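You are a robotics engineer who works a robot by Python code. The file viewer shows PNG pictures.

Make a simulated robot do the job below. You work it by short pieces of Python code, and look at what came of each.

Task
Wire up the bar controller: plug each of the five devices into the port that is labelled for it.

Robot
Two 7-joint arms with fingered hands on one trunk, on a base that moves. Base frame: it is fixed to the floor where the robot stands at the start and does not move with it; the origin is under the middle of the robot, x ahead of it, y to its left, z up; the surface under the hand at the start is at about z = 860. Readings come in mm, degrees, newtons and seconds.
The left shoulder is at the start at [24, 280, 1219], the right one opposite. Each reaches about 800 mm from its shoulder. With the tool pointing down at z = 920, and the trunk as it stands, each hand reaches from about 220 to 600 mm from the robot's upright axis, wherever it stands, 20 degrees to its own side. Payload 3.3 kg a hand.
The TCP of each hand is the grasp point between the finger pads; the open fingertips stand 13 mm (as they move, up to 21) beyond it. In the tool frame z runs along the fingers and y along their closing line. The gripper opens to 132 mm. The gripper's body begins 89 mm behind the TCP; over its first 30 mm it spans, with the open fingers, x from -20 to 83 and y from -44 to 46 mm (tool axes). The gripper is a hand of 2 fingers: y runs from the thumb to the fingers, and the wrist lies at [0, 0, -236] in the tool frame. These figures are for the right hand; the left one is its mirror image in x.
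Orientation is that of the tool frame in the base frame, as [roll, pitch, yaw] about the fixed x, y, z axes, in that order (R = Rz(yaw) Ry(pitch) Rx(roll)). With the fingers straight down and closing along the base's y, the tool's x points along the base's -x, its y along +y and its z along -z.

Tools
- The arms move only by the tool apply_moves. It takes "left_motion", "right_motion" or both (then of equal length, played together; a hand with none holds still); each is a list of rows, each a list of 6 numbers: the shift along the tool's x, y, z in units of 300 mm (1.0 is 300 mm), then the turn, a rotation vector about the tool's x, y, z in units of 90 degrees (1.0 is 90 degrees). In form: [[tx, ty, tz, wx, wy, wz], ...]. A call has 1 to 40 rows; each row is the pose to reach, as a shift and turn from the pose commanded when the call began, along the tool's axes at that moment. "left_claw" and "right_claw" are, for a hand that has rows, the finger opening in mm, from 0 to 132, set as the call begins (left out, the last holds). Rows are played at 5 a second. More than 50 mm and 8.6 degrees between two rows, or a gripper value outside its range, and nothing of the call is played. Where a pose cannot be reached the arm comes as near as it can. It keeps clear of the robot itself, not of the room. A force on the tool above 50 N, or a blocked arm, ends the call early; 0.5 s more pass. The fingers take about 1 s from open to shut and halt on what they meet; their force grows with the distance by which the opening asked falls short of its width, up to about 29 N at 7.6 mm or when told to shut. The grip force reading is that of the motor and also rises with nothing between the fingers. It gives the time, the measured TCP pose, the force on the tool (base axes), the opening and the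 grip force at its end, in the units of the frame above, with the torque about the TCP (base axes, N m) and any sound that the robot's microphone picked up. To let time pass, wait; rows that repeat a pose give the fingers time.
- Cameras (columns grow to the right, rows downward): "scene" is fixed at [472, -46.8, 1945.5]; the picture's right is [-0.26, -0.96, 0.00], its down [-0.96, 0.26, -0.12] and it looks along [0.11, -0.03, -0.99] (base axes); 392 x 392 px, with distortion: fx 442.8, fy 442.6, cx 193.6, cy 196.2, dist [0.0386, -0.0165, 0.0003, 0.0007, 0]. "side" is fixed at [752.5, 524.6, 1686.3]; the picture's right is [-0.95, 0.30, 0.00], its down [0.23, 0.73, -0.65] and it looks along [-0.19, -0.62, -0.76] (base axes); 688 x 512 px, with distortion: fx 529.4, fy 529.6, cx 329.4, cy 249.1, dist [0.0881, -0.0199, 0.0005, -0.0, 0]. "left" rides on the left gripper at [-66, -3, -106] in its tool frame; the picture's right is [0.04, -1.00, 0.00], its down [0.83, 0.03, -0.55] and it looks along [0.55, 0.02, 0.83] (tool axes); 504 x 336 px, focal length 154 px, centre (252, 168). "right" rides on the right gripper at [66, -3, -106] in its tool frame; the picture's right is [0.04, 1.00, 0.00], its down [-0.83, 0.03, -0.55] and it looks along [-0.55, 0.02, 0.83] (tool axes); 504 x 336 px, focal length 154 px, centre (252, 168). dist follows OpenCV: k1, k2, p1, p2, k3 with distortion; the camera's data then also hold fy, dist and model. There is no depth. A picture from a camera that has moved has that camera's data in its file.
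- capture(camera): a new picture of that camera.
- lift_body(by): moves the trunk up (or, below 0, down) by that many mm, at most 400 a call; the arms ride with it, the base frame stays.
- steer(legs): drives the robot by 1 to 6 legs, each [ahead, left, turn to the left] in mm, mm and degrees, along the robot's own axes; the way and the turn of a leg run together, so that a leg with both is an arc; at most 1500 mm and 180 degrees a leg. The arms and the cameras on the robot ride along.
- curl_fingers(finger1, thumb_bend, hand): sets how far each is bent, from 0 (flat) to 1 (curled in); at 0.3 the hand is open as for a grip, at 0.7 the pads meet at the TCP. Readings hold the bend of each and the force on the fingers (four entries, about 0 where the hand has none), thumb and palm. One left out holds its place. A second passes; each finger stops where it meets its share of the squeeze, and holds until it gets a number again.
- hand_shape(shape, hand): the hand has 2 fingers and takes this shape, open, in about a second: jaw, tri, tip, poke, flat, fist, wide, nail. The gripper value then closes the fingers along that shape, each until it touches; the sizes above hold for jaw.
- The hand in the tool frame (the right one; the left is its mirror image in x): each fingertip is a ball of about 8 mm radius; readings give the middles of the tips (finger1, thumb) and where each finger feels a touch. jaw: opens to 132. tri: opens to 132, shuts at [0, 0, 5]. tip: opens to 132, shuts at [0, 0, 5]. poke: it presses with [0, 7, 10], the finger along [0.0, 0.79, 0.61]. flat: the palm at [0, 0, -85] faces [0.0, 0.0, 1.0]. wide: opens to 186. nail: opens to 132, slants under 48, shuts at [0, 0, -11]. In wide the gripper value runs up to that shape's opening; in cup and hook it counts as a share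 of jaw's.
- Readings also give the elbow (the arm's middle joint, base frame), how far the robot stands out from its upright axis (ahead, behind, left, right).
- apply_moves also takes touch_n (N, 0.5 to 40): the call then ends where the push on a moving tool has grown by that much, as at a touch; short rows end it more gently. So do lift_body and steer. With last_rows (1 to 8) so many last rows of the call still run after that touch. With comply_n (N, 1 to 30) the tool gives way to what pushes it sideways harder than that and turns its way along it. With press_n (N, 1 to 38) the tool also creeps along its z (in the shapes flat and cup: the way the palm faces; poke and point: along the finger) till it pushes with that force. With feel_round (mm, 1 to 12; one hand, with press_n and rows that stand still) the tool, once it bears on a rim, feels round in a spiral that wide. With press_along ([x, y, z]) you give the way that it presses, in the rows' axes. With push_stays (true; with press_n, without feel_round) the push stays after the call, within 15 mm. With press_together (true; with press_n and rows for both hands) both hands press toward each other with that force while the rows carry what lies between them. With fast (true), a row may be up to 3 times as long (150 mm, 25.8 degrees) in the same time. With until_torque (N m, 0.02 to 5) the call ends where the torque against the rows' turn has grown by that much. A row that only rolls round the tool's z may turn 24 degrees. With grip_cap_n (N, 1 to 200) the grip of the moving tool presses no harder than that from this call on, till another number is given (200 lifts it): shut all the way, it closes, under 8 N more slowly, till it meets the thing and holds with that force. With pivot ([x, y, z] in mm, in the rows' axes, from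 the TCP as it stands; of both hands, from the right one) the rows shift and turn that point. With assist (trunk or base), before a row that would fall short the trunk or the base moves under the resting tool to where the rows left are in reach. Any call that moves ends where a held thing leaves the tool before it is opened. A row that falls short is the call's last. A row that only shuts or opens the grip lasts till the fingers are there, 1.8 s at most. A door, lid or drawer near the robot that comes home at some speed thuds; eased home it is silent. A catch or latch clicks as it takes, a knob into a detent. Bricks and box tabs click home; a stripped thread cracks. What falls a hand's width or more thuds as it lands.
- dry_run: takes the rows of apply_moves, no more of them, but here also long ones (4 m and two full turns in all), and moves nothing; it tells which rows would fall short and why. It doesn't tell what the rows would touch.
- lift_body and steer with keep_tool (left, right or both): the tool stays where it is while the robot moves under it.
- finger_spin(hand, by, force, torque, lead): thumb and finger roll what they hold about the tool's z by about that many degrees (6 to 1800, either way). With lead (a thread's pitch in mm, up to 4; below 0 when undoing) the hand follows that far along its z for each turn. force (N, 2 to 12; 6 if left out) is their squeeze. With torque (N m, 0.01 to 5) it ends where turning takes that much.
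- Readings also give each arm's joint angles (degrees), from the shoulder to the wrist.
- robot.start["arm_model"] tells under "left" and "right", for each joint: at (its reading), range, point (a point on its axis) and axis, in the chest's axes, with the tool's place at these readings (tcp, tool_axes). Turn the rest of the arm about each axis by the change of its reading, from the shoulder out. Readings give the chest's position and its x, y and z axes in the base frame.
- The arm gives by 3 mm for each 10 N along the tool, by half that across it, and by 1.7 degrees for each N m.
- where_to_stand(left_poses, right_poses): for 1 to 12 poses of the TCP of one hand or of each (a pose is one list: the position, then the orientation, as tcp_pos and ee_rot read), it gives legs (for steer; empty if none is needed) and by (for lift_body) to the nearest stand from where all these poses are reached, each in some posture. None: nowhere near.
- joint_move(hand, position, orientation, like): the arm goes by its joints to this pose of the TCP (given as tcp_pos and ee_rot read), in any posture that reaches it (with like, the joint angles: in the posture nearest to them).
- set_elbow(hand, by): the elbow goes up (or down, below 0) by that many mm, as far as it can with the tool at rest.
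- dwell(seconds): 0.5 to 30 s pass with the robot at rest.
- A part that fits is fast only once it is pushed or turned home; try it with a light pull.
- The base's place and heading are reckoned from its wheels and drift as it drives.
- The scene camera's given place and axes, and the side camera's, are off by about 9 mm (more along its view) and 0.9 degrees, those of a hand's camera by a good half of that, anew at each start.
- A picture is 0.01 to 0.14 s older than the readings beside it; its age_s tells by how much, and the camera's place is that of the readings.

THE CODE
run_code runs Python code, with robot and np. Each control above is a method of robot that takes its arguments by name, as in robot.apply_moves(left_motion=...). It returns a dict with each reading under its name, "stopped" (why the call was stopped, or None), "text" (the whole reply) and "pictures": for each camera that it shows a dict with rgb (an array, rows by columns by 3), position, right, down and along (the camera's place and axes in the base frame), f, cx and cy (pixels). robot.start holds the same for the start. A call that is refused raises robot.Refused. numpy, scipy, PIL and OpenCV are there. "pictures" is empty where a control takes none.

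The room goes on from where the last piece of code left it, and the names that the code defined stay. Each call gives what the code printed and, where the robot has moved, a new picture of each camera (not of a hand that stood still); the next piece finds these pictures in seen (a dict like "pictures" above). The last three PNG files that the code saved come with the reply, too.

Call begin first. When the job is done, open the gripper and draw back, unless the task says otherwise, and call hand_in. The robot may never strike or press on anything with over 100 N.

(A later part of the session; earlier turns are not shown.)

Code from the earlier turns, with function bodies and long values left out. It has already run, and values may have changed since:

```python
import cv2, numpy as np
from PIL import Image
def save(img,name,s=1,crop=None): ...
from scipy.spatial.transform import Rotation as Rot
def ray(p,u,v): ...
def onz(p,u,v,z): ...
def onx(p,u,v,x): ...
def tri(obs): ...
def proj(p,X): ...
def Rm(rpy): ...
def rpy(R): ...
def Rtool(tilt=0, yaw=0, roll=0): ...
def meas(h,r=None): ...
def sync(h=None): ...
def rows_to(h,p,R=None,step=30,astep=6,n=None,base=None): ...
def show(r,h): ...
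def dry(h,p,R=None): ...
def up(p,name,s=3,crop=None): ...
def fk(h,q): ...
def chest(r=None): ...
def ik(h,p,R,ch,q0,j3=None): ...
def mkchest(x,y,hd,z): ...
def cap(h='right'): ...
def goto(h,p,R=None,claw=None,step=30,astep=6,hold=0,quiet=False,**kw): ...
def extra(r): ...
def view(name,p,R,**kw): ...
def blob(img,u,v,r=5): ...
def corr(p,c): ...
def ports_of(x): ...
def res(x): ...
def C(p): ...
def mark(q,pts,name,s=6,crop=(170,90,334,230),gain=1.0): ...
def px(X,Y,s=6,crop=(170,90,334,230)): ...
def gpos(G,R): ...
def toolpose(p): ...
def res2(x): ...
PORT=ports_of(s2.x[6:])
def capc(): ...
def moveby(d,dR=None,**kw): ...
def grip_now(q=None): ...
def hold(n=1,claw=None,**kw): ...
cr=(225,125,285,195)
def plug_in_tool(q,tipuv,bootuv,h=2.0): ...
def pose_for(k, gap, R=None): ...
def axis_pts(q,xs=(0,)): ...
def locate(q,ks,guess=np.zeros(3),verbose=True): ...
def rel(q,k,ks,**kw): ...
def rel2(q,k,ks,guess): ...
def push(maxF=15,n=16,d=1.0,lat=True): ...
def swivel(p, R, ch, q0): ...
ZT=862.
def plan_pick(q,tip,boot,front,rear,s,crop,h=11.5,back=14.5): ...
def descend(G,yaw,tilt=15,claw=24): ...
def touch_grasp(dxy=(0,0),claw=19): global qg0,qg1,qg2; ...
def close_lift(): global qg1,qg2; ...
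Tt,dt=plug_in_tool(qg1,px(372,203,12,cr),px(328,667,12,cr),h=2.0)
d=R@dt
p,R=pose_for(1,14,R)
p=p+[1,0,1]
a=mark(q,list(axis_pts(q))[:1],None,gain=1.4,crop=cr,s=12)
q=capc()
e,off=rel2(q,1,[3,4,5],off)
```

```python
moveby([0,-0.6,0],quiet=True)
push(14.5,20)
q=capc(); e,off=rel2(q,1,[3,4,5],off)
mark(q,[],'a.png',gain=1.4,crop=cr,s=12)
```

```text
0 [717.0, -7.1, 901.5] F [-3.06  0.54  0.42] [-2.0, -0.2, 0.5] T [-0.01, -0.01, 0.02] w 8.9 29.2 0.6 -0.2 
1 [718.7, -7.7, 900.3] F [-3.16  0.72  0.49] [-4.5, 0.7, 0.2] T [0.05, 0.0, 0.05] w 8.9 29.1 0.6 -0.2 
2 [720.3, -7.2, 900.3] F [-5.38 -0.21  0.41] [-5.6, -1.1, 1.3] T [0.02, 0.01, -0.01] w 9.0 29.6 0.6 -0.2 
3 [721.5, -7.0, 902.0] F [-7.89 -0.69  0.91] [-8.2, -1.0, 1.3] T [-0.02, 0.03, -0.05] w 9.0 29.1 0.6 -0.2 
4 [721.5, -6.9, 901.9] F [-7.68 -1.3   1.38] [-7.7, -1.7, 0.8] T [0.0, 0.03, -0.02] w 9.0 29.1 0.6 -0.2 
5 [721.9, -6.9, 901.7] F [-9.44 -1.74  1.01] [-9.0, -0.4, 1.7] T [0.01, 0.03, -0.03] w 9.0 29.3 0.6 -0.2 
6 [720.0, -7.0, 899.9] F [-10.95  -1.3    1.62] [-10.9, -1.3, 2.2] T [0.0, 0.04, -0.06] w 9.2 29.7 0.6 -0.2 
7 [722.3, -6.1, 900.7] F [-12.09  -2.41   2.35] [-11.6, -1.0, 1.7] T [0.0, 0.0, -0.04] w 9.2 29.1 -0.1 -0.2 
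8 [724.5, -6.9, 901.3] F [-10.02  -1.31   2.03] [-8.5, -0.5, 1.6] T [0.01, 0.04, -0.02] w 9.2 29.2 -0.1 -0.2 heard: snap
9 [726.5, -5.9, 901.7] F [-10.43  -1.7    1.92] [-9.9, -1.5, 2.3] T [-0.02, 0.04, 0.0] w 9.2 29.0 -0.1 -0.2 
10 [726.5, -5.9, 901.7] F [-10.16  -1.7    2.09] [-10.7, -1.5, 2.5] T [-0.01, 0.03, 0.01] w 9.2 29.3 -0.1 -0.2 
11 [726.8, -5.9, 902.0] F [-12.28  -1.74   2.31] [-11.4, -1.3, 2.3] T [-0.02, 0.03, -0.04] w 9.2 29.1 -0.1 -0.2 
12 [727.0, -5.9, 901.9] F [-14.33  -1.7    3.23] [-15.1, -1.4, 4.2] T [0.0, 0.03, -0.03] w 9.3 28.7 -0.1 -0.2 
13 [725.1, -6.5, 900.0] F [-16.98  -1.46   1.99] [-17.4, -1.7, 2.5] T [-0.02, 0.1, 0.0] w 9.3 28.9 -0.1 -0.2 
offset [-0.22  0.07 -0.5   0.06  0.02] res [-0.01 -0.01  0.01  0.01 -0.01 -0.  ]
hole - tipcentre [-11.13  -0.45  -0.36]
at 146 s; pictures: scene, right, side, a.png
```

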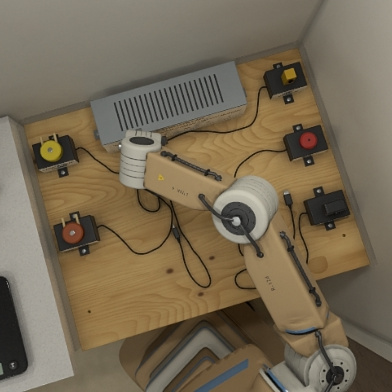

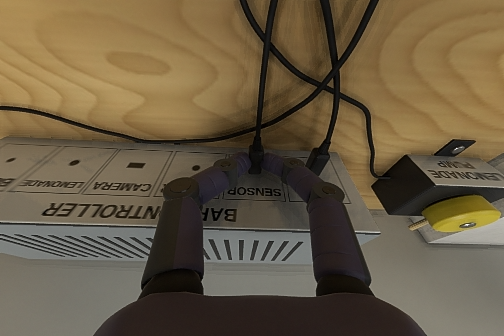

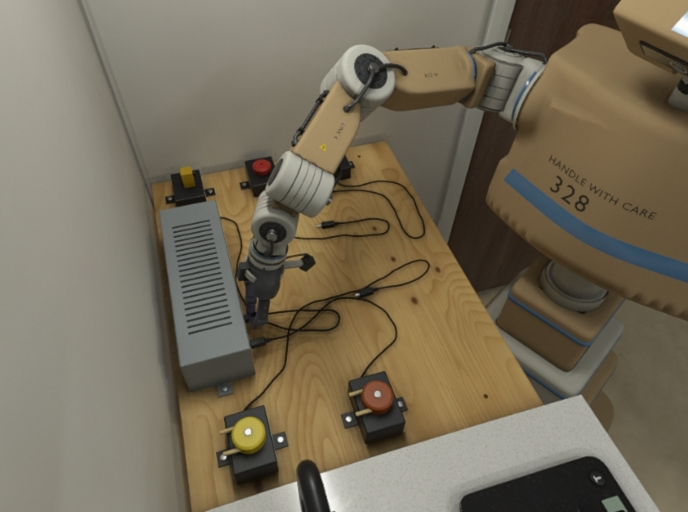

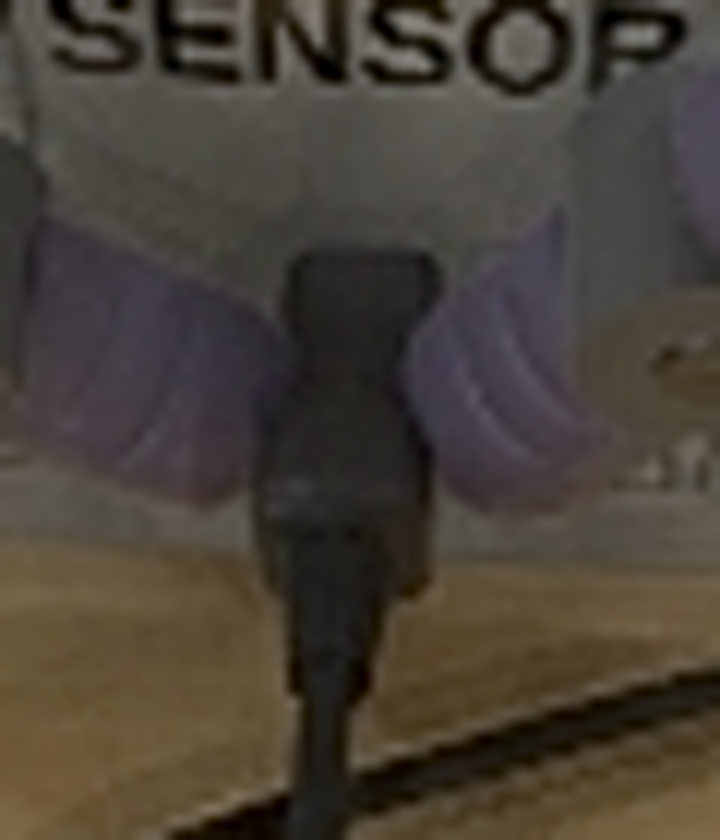

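```python
push(19,1)
q=capc(); e,off=rel2(q,1,[3,4,5],off)
def release():
    moveby([-5,0,0.5],hold=2)
    hold(4,claw=22)
    moveby([-6,0,32],step=10,hold=1)
release()
goto('right',(640,-15,940),Rtool(15,0),quiet=True)
goto('right',(540,-15,920),Rtool(15,0),hold=2,claw=26)
q=capc(); mark(q,[],'a.png',gain=1.5,crop=(190,40,330,190),s=8)
save(cap('side')['rgb'],'b.png',7,(220,250,420,380))
```

```text
0 [725.2, -6.5, 899.8] F [-17.19  -1.31   4.01] [-17.6, -1.9, 5.0] T [0.0, 0.07, 0.01] w 9.4 29.2 -0.1 -0.2 
offset [-0.06 -0.11 -0.64  0.01 -0.01] res [ 0. -0. -0.  0.  0. -0.]
hole - tipcentre [-11.08  -0.55  -0.29]
right pos [724.7, -6.6, 900.0] rot [180.0, 14.8, -178.9] F [-8.9, -0.6, 1.5] T [-0.02, 0.04, -0.02] w 9.4 gf 29.3 elb [500.4, -151.6, 1232.8] stop None
right pos [725.1, -8.0, 902.0] rot [179.9, 14.7, -178.8] F [0.8, 0.2, -0.4] T [-0.01, 0.02, -0.02] w 22.7 gf 0.1 elb [502.1, -151.6, 1233.0] stop None
   ff [0.0, 0.0, 0.0, 0.1, 0.1, 0.0] [[0.4, 19.1, 4.3], [0.0, -19.6, 3.8]] [-0.49, 0.1, -0.12]
right pos [723.2, -6.6, 931.2] rot [179.9, 14.7, -178.9] F [-0.7, -0.5, -0.6] T [-0.01, -0.02, 0.01] w 22.7 gf 0.1 elb [495.1, -157.7, 1247.9] stop None
right pos [538.9, -13.2, 919.5] rot [180.0, 15.2, -179.8] F [0.6, 0.2, 0.2] T [0.0, -0.03, 0.0] w 27.4 gf 0.1 elb [484.1, -201.9, 1281.2] stop None
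at 154 s; pictures: scene, right, side, a.png, b.png
```

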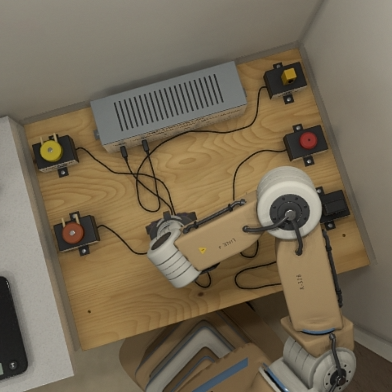

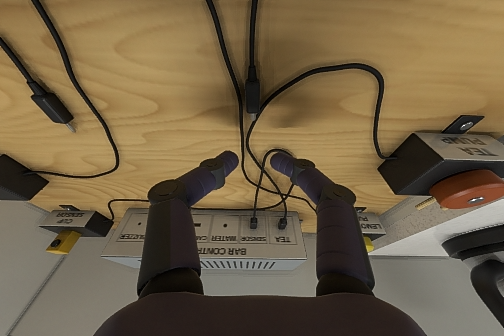

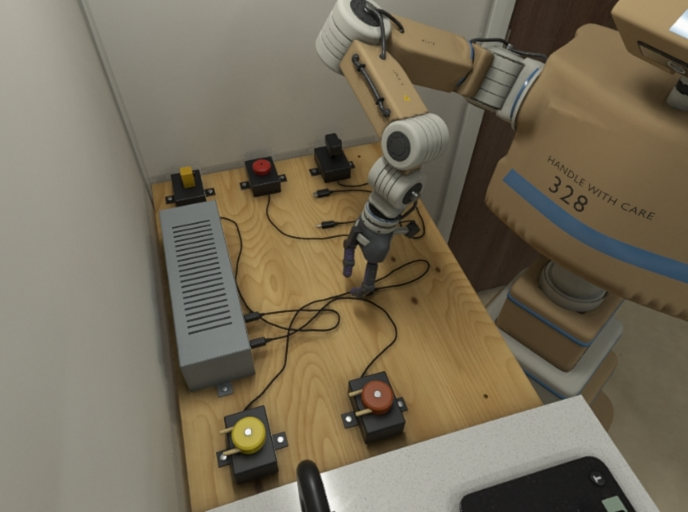

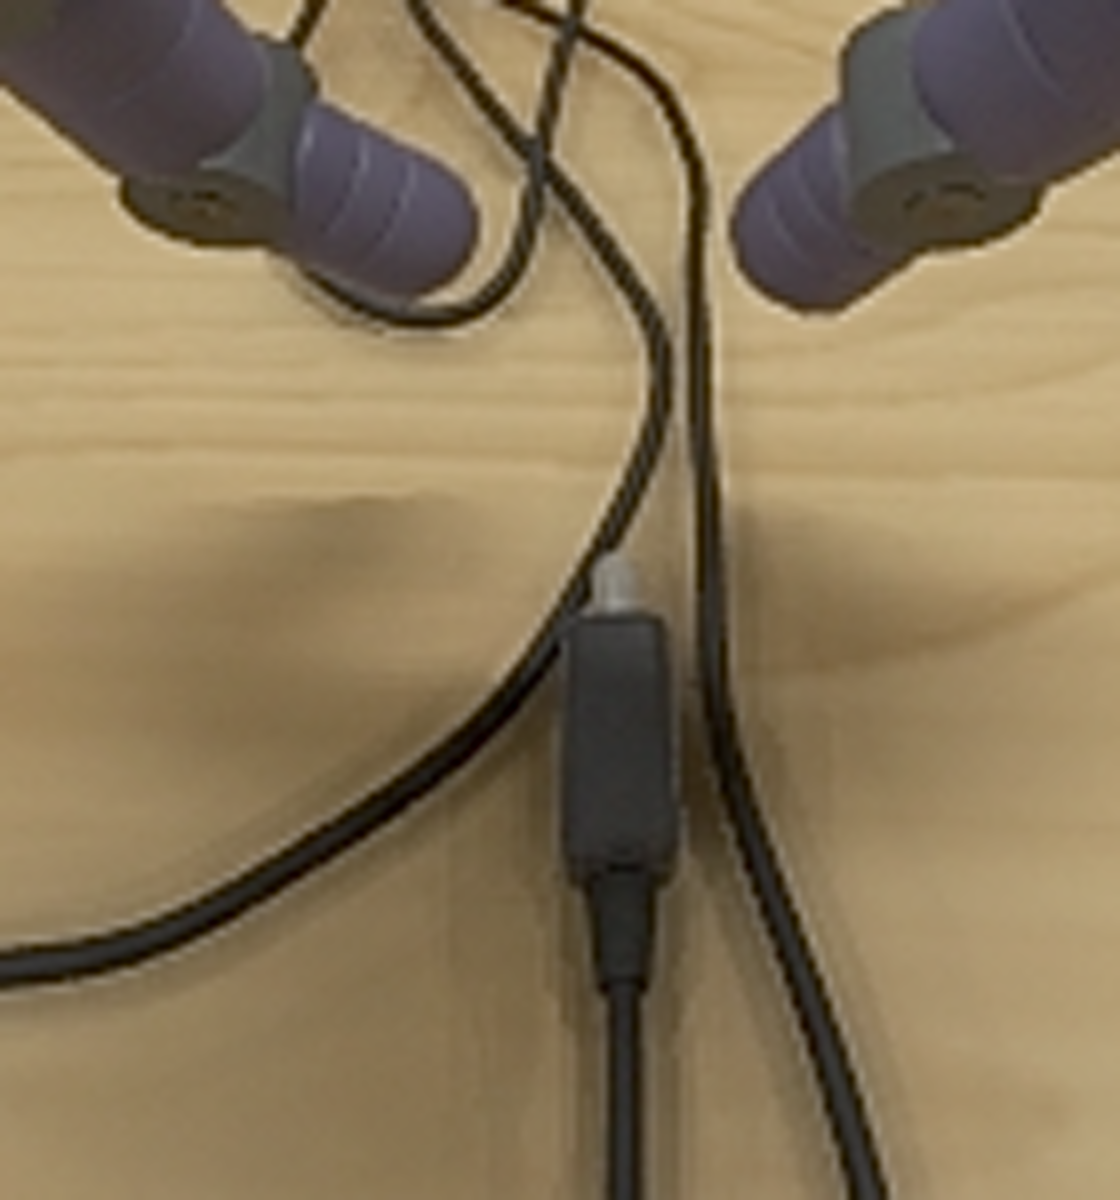

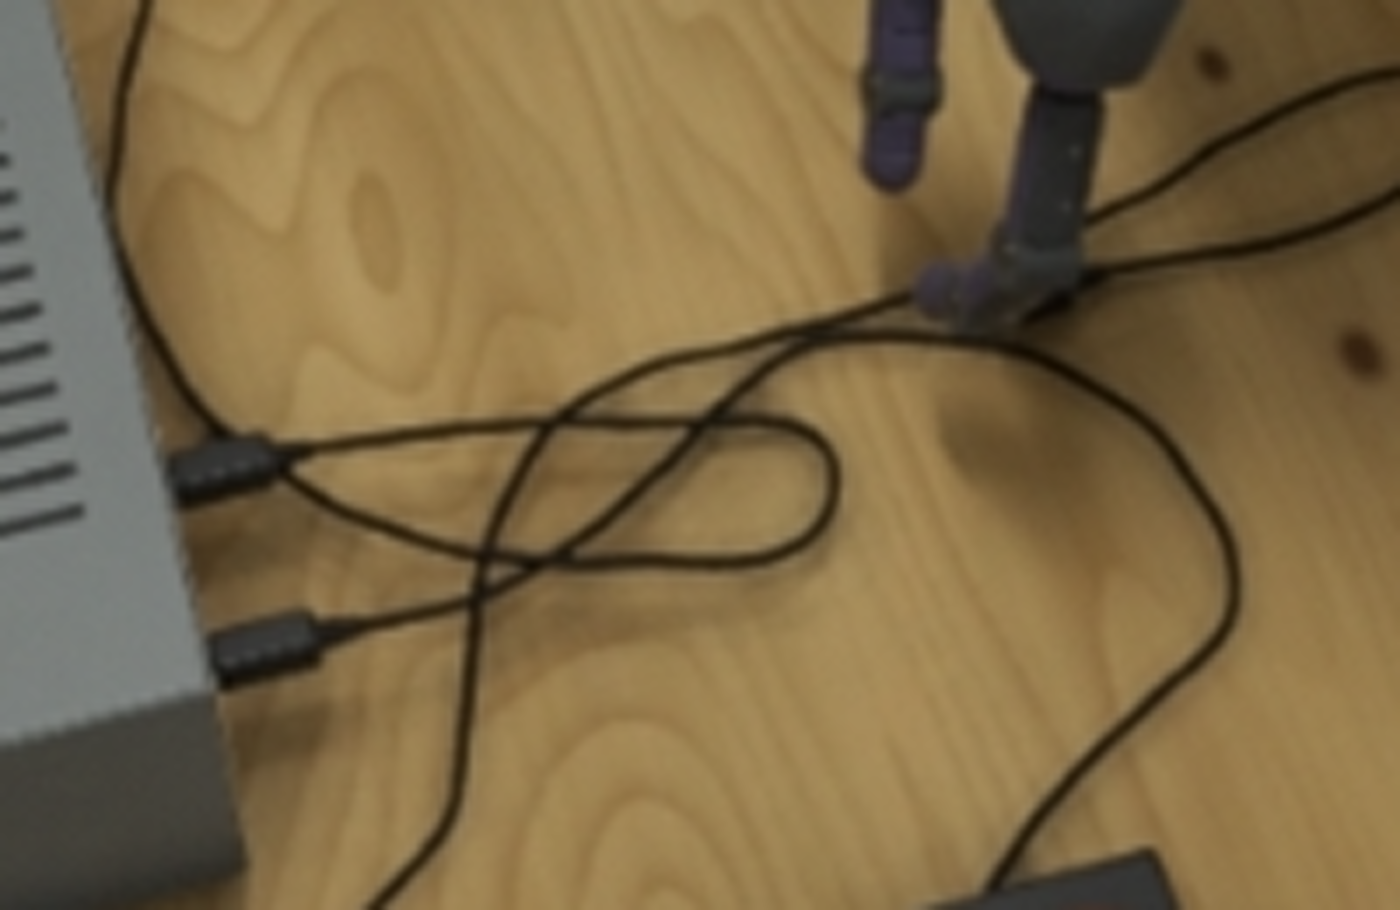

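```python
def topview(q,x0,x1,y0,y1,z,s=6,name=None,gain=1.4,pts=()):
    xs=x1-(np.arange(int((x1-x0)*s))+.5)/s; ys=y1-(np.arange(int((y1-y0)*s))+.5)/s
    X,Y=np.meshgrid(xs,ys,indexing='ij'); D=np.stack([X,Y,np.full_like(X,z)],-1)-q['position']
    w=D@q['along']; u=q['cx']+q['f']*(D@q['right'])/w-.5; v=q['cy']+q['f']*(D@q['down'])/w-.5
    im=cv2.remap(q['rgb'],u.astype(np.float32),v.astype(np.float32),cv2.INTER_CUBIC)
    im=np.ascontiguousarray(((im/255.)**(1/gain)*255).astype(np.uint8))
    for x in range(int(np.ceil(x0/20)*20),int(x1),20):
        r=int((x1-x)*s); cv2.line(im,(0,r),(im.shape[1],r),(0,120,255),1); cv2.putText(im,str(x),(2,r-3),0,.5,(0,0,255),1)
    for y in range(int(np.ceil(y0/20)*20),int(y1),20):
        c=int((y1-y)*s); cv2.line(im,(c,0),(c,im.shape[0]),(0,120,255),1); cv2.putText(im,str(y),(c+2,14),0,.5,(0,0,255),1)
    for p in pts: cv2.circle(im,(int((y1-p[1])*s),int((x1-p[0])*s)),4,(0,255,0),-1)
    if name: Image.fromarray(im).save(name)
    return im
c5=(190,40,330,190)
G2,yaw2=plan_pick(q,(613,570),(622,985),(615,617),(622,835),8,c5)
topview(q,420,600,-100,70,ZT+1.7,6,'a.png',pts=[G2])
```

```text
T [527.75 -15.49 867.75] B [483.12 -18.32 867.75] yaw 3.627698623357796 rear,front,tip from boot 11.822739585504232 35.6110895621488 44.72264182479183 G [504.19 -16.98 867.75]
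at 154 s; pictures: a.png
```

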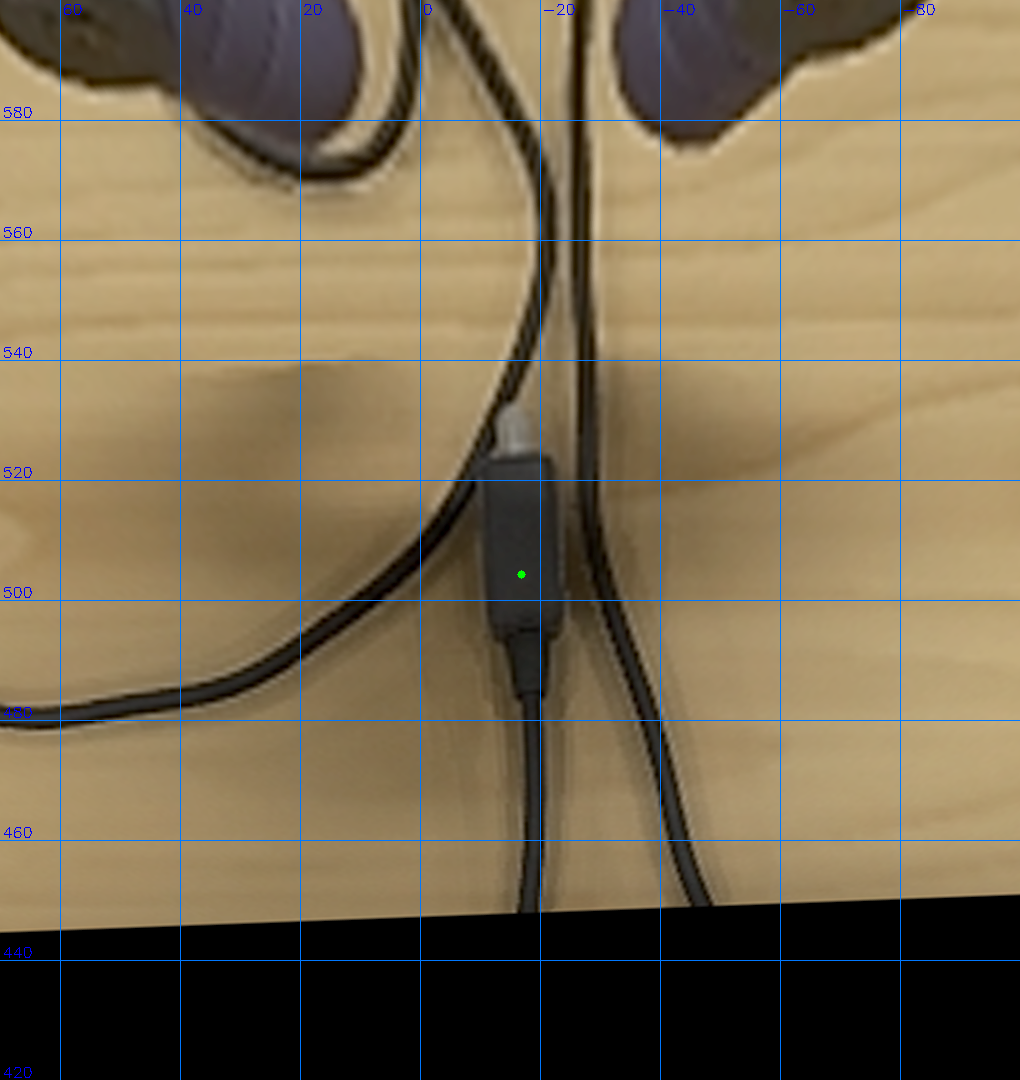

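```python
descend((456,-18.3),3.0,claw=18)
q=capc(); G=grip_now(q)
topview(q,420,560,-90,50,ZT+1.7,6,'a.png',pts=[G+[0,17,0],G-[0,17,0]])
```

```text
right pos [455.0, -17.8, 887.5] rot [180.0, 15.0, -177.0] F [0.2, -0.5, 0.1] T [-0.02, 0.01, 0.0] w 17.4 gf 0.1 elb [486.9, -160.4, 1277.1] stop None
now [455.39 -16.83 883.51]
at 156 s; pictures: scene, right, side, a.png
```

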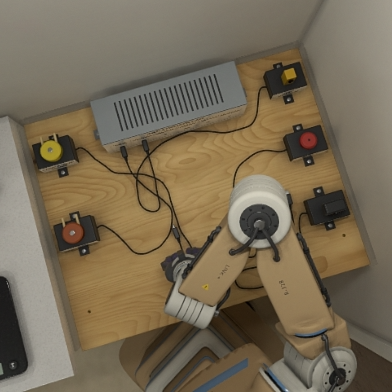

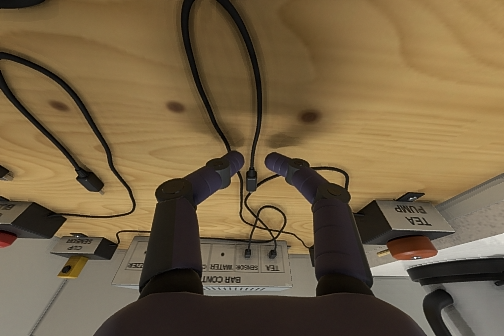

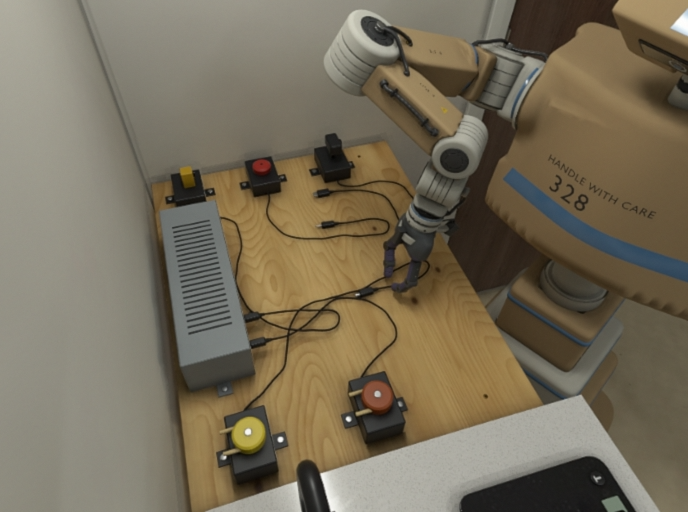

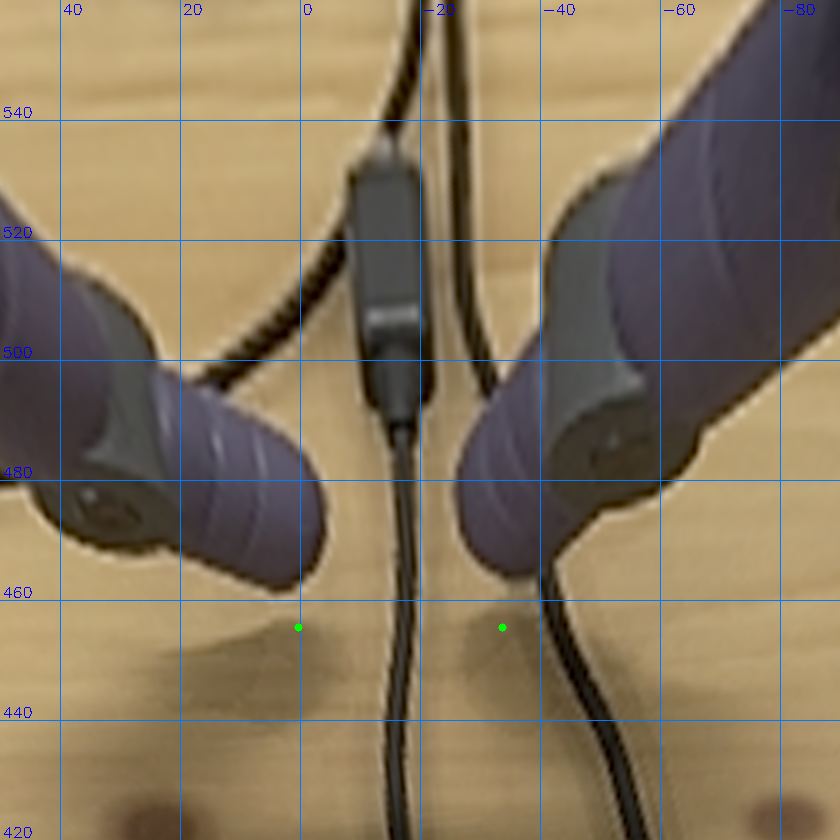

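```python
moveby([0,-0.5,-7],hold=1,quiet=True)
r=moveby([0,0,-12],step=0.8,touch_n=2.2); print(r['right_finger forces'],grip_now())
moveby([0,0,0.6],hold=1)
r=moveby([25,1.0,0],step=3,touch_n=5); print(r['right_finger forces'],grip_now())
q=capc(); mark(q,[grip_now(q)],'a.png',gain=1.6,crop=(205,120,305,205),s=10)
```

```text
>> stopped in row 10 (right hand): the force on the tool changed by as much as was asked; the commanded pose now lies on the row's line, as far along as the tool got
!! stopped/err stopped in row 10 (right hand): the force on the tool changed by as much as was asked; the commanded pose now lies on the row's line, as far along as the tool got 7.1
right pos [453.2, -18.7, 874.9] rot [-179.9, 15.0, -177.0] F [0.7, 0.4, 0.9] T [0.01, -0.01, -0.01] w 18.7 gf 0.2 elb [491.8, -154.8, 1262.6] stop stopped in row 10 (right hand): the force on the tool changed by as much as was asked; the commanded pose now lies on the row's line, as far along as the tool got
[0.2, 0.1, 0.0, 0.0, 0.6, 0.1] [455.08 -18.09 869.59]
right pos [453.2, -18.7, 874.8] rot [180.0, 15.0, -177.0] F [0.0, -0.6, 0.0] T [0.01, -0.01, 0.0] w 16.9 gf 0.1 elb [489.0, -153.1, 1268.7] stop None
right pos [479.4, -17.5, 875.5] rot [180.0, 15.0, -177.0] F [-0.5, -0.3, -0.6] T [-0.02, -0.01, 0.04] w 19.2 gf 0.0 elb [491.9, -173.4, 1267.4] stop None
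[0.0, 0.0, 0.1, 0.1, 0.0, 0.0] [480.85 -17.8  869.16]
at 162 s; pictures: scene, right, side, a.png
```

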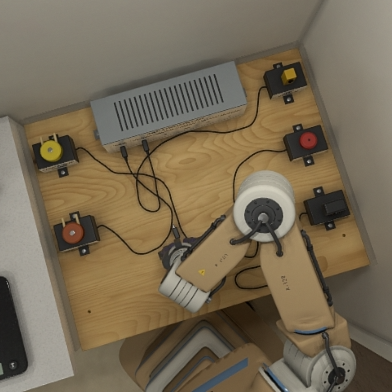

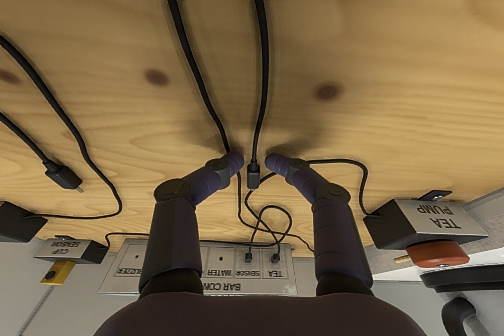

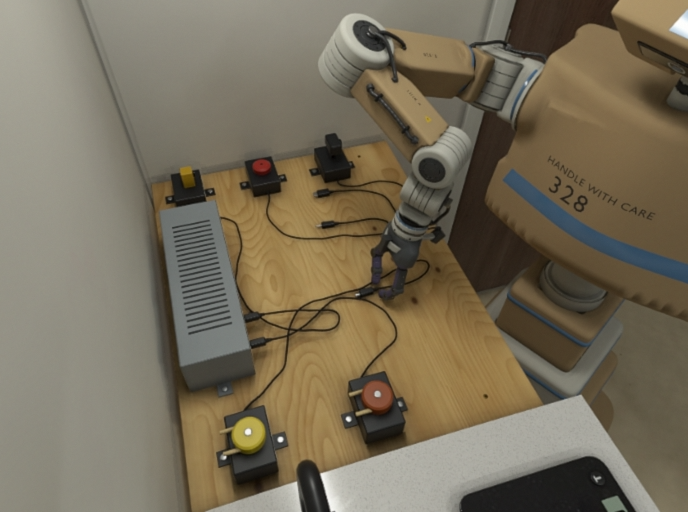

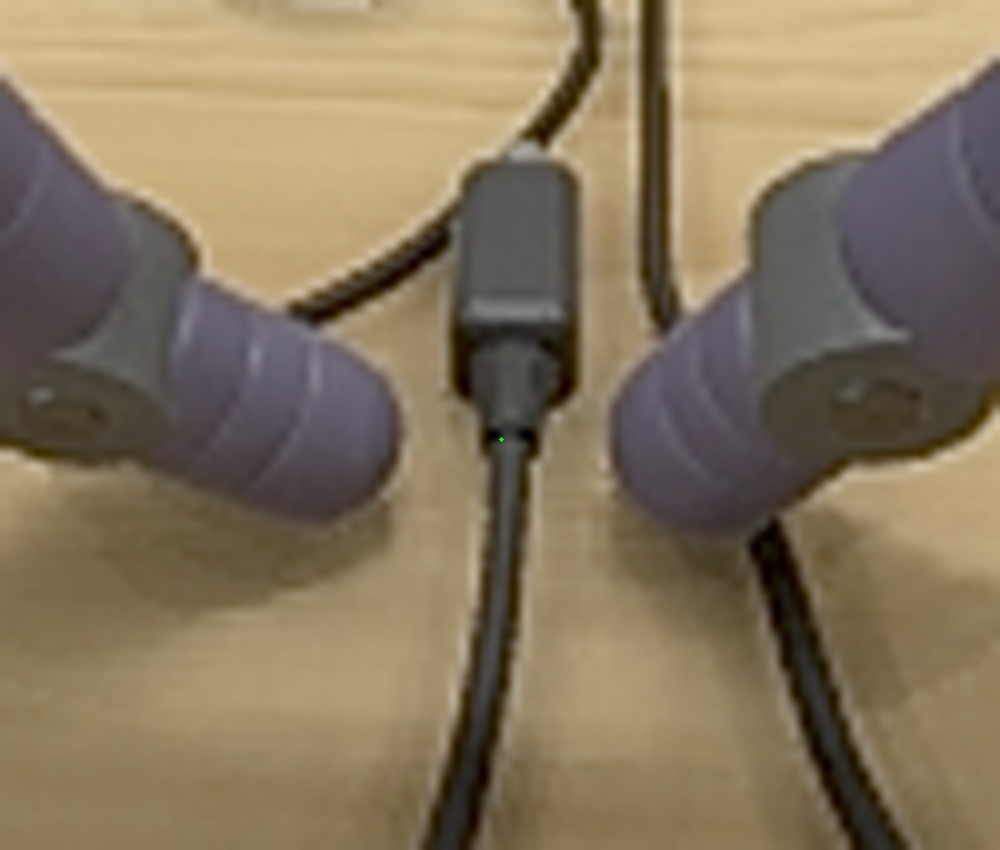

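```python
r=moveby([28,1.0,0],step=2.5,touch_n=5); print(r['right_finger forces'],grip_now())
qa=capc()
r=moveby([-5,-0.2,0],step=2.5,hold=1); print(r['right_finger forces'],grip_now())
q=capc(); c6=(215,120,295,205)
save(np.hstack([mark(k,[grip_now(k)],None,gain=1.6,crop=c6,s=10) for k in(qa,q)]),'a.png')
```

```text
right pos [508.7, -16.4, 877.1] rot [180.0, 15.0, -177.0] F [-0.8, 0.7, 0.7] T [0.03, -0.01, 0.0] w 19.2 gf 0.1 elb [493.4, -190.1, 1259.3] stop None
[0.1, 0.1, 0.0, 0.0, 0.0, 0.0] [508.86 -16.63 870.26]
right pos [503.1, -16.8, 876.6] rot [180.0, 15.1, -177.0] F [2.2, -0.2, 1.7] T [0.02, -0.02, -0.02] w 16.4 gf 0.1 elb [495.5, -187.1, 1262.5] stop None
[0.1, 0.0, 0.0, 0.0, 0.0, 0.0] [504.05 -17.04 870.57]
at 166 s; pictures: scene, right, side, a.png
```

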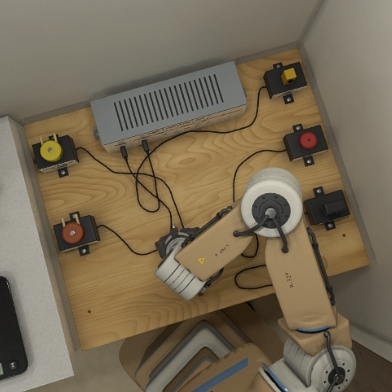

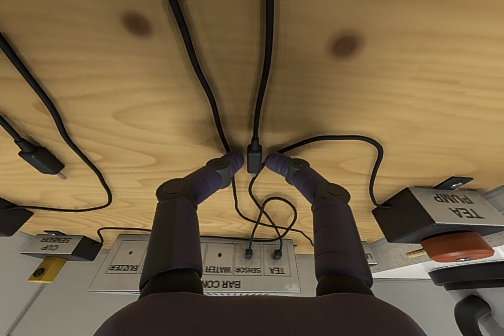

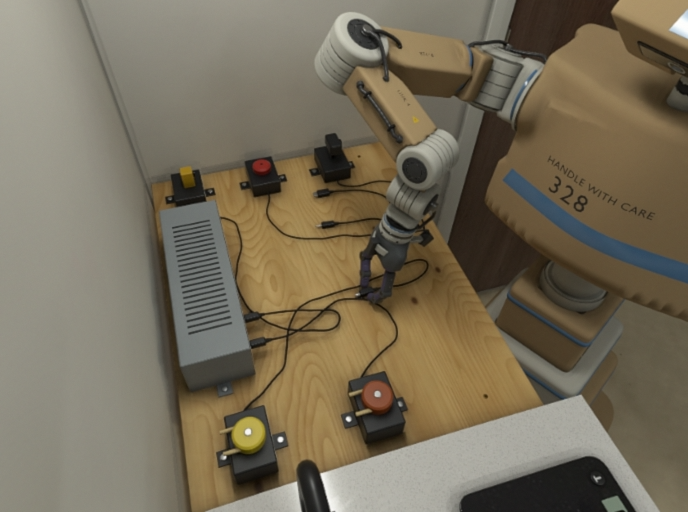

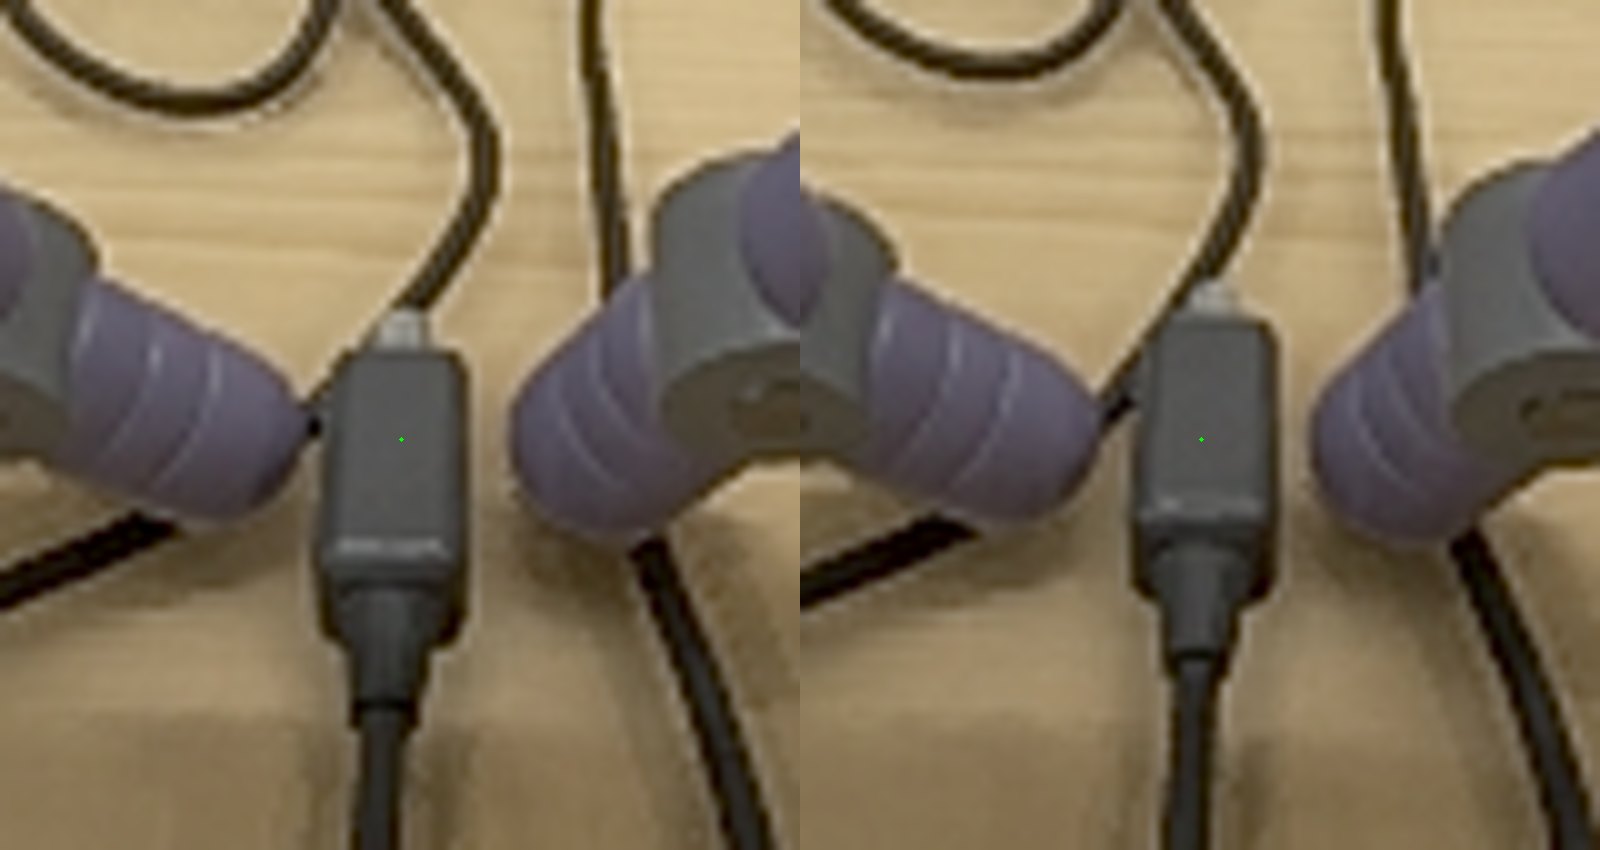

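```python
r=moveby([0,0,1.5],quiet=True)
r=moveby([-14,-0.7,0],Rot.from_euler('x',-1.5,degrees=True).as_matrix(),step=4,hold=1)
r=moveby([0,0,-8],step=0.5,touch_n=2.5); print(r['right_finger forces'],grip_now())
r=moveby([16,0.8,-0.5],step=2,touch_n=6); print(r['right_finger forces'],grip_now())
qa=capc()
r=moveby([-3,-0.1,0],step=2.5,hold=1); print(r['right_finger forces'],grip_now())
q=capc()
save(np.hstack([mark(k,[grip_now(k)],None,gain=1.6,crop=c6,s=10) for k in(qa,q)]),'a.png')
```

```text
right pos [489.4, -17.1, 877.6] rot [-178.6, 14.9, -176.6] F [-0.1, -1.0, -0.3] T [-0.01, 0.0, 0.03] w 15.8 gf 0.0 elb [494.2, -174.4, 1264.6] stop None
>> stopped in row 4 (right hand): the force on the tool changed by as much as was asked; the commanded pose now lies on the row's line, as far along as the tool got
!! stopped/err stopped in row 4 (right hand): the force on the tool changed by as much as was asked; the commanded pose now lies on the row's line, as far along as the tool got 6.5
right pos [487.6, -17.9, 875.5] rot [-178.6, 14.8, -176.7] F [-0.2, -0.5, -0.3] T [0.0, -0.01, -0.03] w 17.9 gf 0.0 elb [492.8, -175.0, 1262.7] stop stopped in row 4 (right hand): the force on the tool changed by as much as was asked; the commanded pose now lies on the row's line, as far along as the tool got
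[0.1, 0.1, 0.1, 0.0, 0.1, 0.1] [490.17 -17.27 870.01]
right pos [504.8, -17.7, 876.6] rot [-178.6, 14.8, -176.7] F [0.4, 0.6, 0.6] T [-0.03, 0.0, 0.02] w 17.9 gf 0.1 elb [494.5, -179.7, 1262.0] stop None
[0.0, 0.1, 0.0, 0.0, 0.0, 0.0] [506.95 -16.85 870.77]
right pos [502.2, -17.4, 876.6] rot [-178.5, 14.8, -176.5] F [0.1, 0.4, -0.4] T [-0.02, -0.04, 0.02] w 17.9 gf 0.0 elb [495.0, -178.0, 1261.9] stop None
[0.0, 0.1, 0.0, 0.0, 0.0, 0.0] [503.18 -15.83 870.93]
at 172 s; pictures: scene, side, a.png
```

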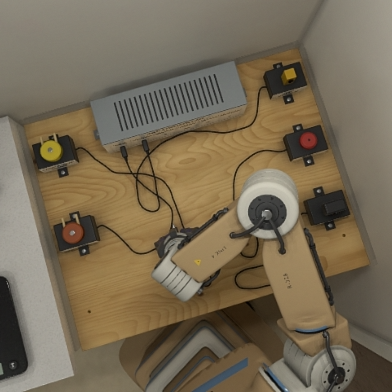

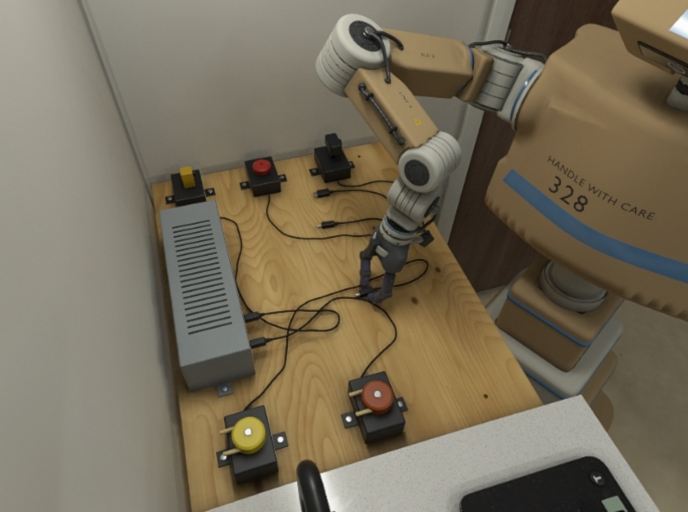

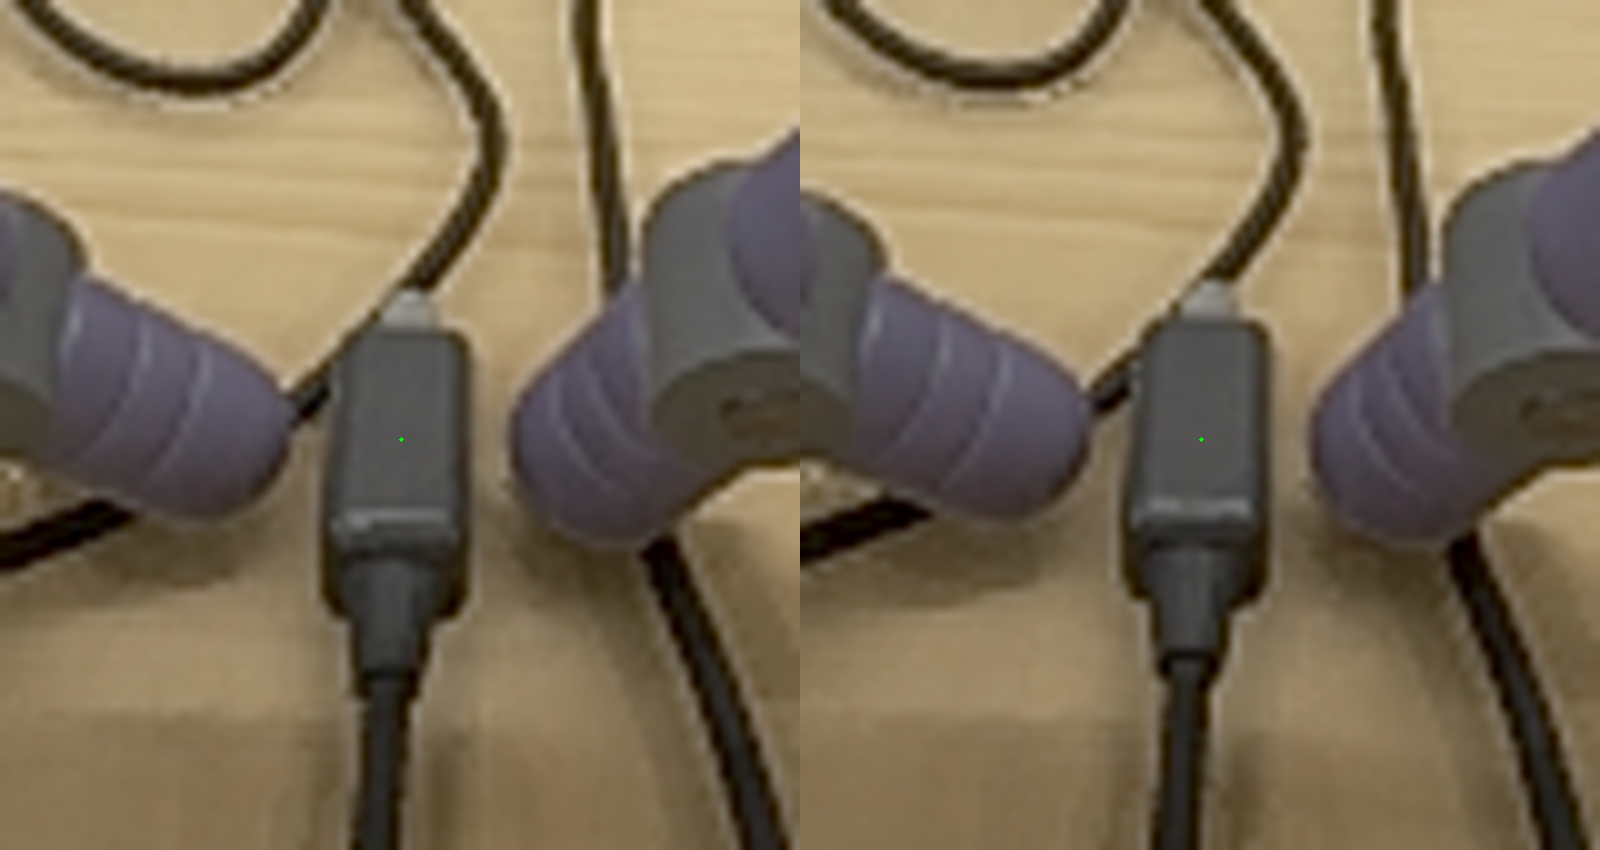

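```python
def settle(thr=0.8,n=10,d=0.4):
    for i in range(n):
        r=moveby([0,0,-d],hold=1,quiet=True); ff=r['right_finger forces']
        print(i,r['right_tcp_pos'],ff,r['right_wrist_force'])
        if ff[0]+ff[4]>thr: break
settle()
qg0=capc()
hold(3,claw=0,grip_cap_n=7)
qa=capc()
save(np.hstack([mark(k,[grip_now(k)],None,gain=1.6,crop=c6,s=10) for k in(qg0,qa)]),'a.png'); print(grip_now())
```

```text
0 [501.9, -17.6, 876.4] [0.1, 0.0, 0.0, 0.0, 0.1, 0.0] [-0.2, -0.6, 0.5]
1 [501.6, -17.2, 876.1] [0.0, 0.1, 0.0, 0.1, 0.1, 0.0] [0.2, 0.6, 0.4]
2 [501.6, -16.8, 874.8] [1.6, 0.0, 0.1, 0.1, 0.1, 0.0] [0.2, 0.3, 1.4]
right pos [501.7, -17.0, 874.4] rot [-178.6, 14.8, -176.6] F [0.4, 0.1, 0.2] T [0.03, -0.04, -0.01] w 10.3 gf 2.9 elb [493.2, -178.9, 1260.8] stop None
   ff [5.2, 0.1, 0.0, 0.0, 4.3, 0.0] [[-0.4, 12.5, 5.2], [-1.0, -12.5, 3.3]] [0.05, 0.47, 1.35]
[503.57 -16.5  870.22]
at 175 s; pictures: scene, right, side, a.png
```

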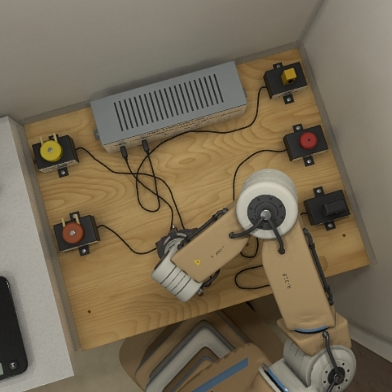

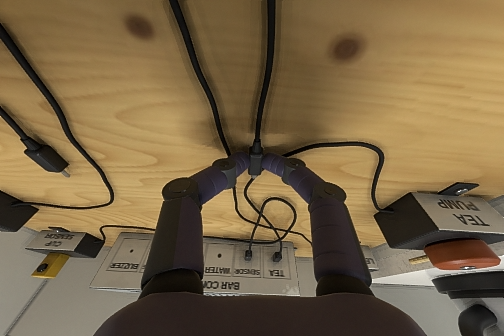

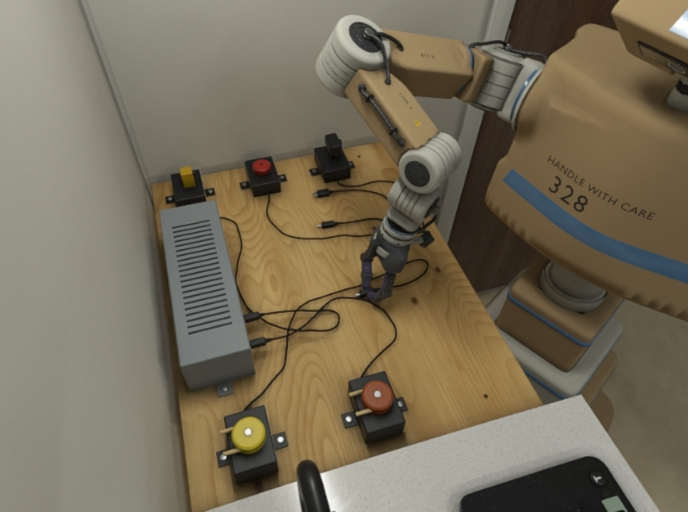

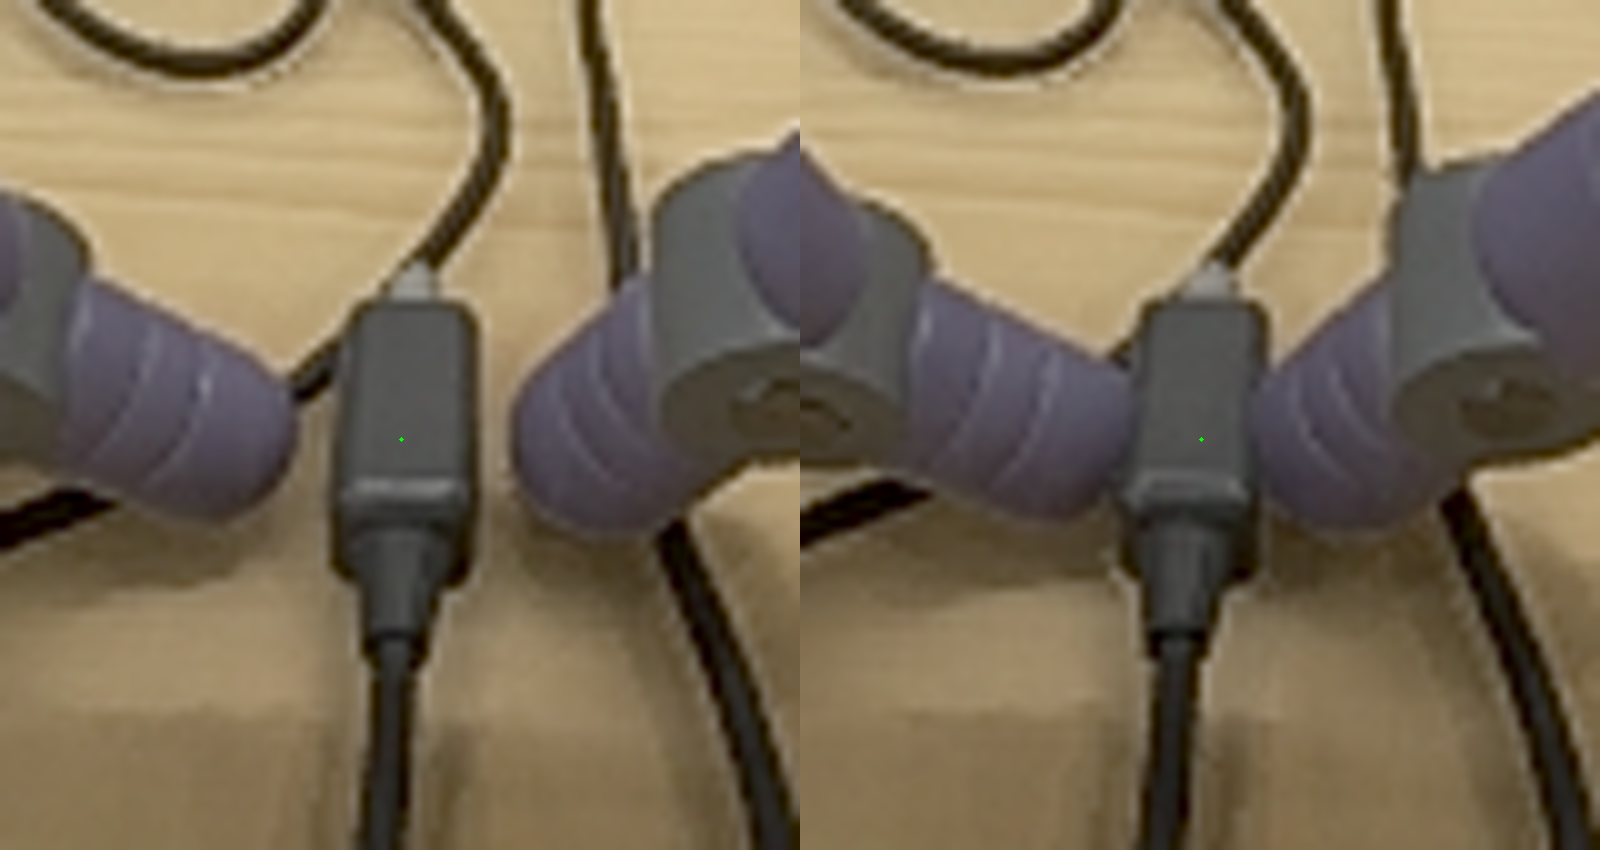

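```python
hold(4,claw=0,grip_cap_n=200)
qg1=capc()
moveby([0,0,25],step=5,hold=2)
qg2=capc()
save(np.hstack([mark(q,[grip_now(q)],None,gain=1.6,crop=cr,s=12) for q in(qg1,qg2)]),'a.png')
```

```text
right pos [501.7, -16.9, 874.3] rot [-178.6, 14.8, -176.7] F [-0.3, 0.3, 0.3] T [-0.01, -0.03, -0.03] w 9.5 gf 13.0 elb [493.2, -178.9, 1260.8] stop None
   ff [12.0, 0.1, 0.1, 0.0, 11.4, 0.0] [[0.4, 12.7, 5.0], [-1.0, -12.5, 3.3]] [0.18, 0.02, 0.52]
right pos [501.8, -18.3, 900.0] rot [-178.6, 14.8, -176.7] F [-0.4, 0.0, 0.1] T [-0.01, -0.03, -0.03] w 9.1 gf 12.7 elb [488.4, -187.3, 1279.1] stop None
at 177 s; pictures: scene, right, side, a.png
```

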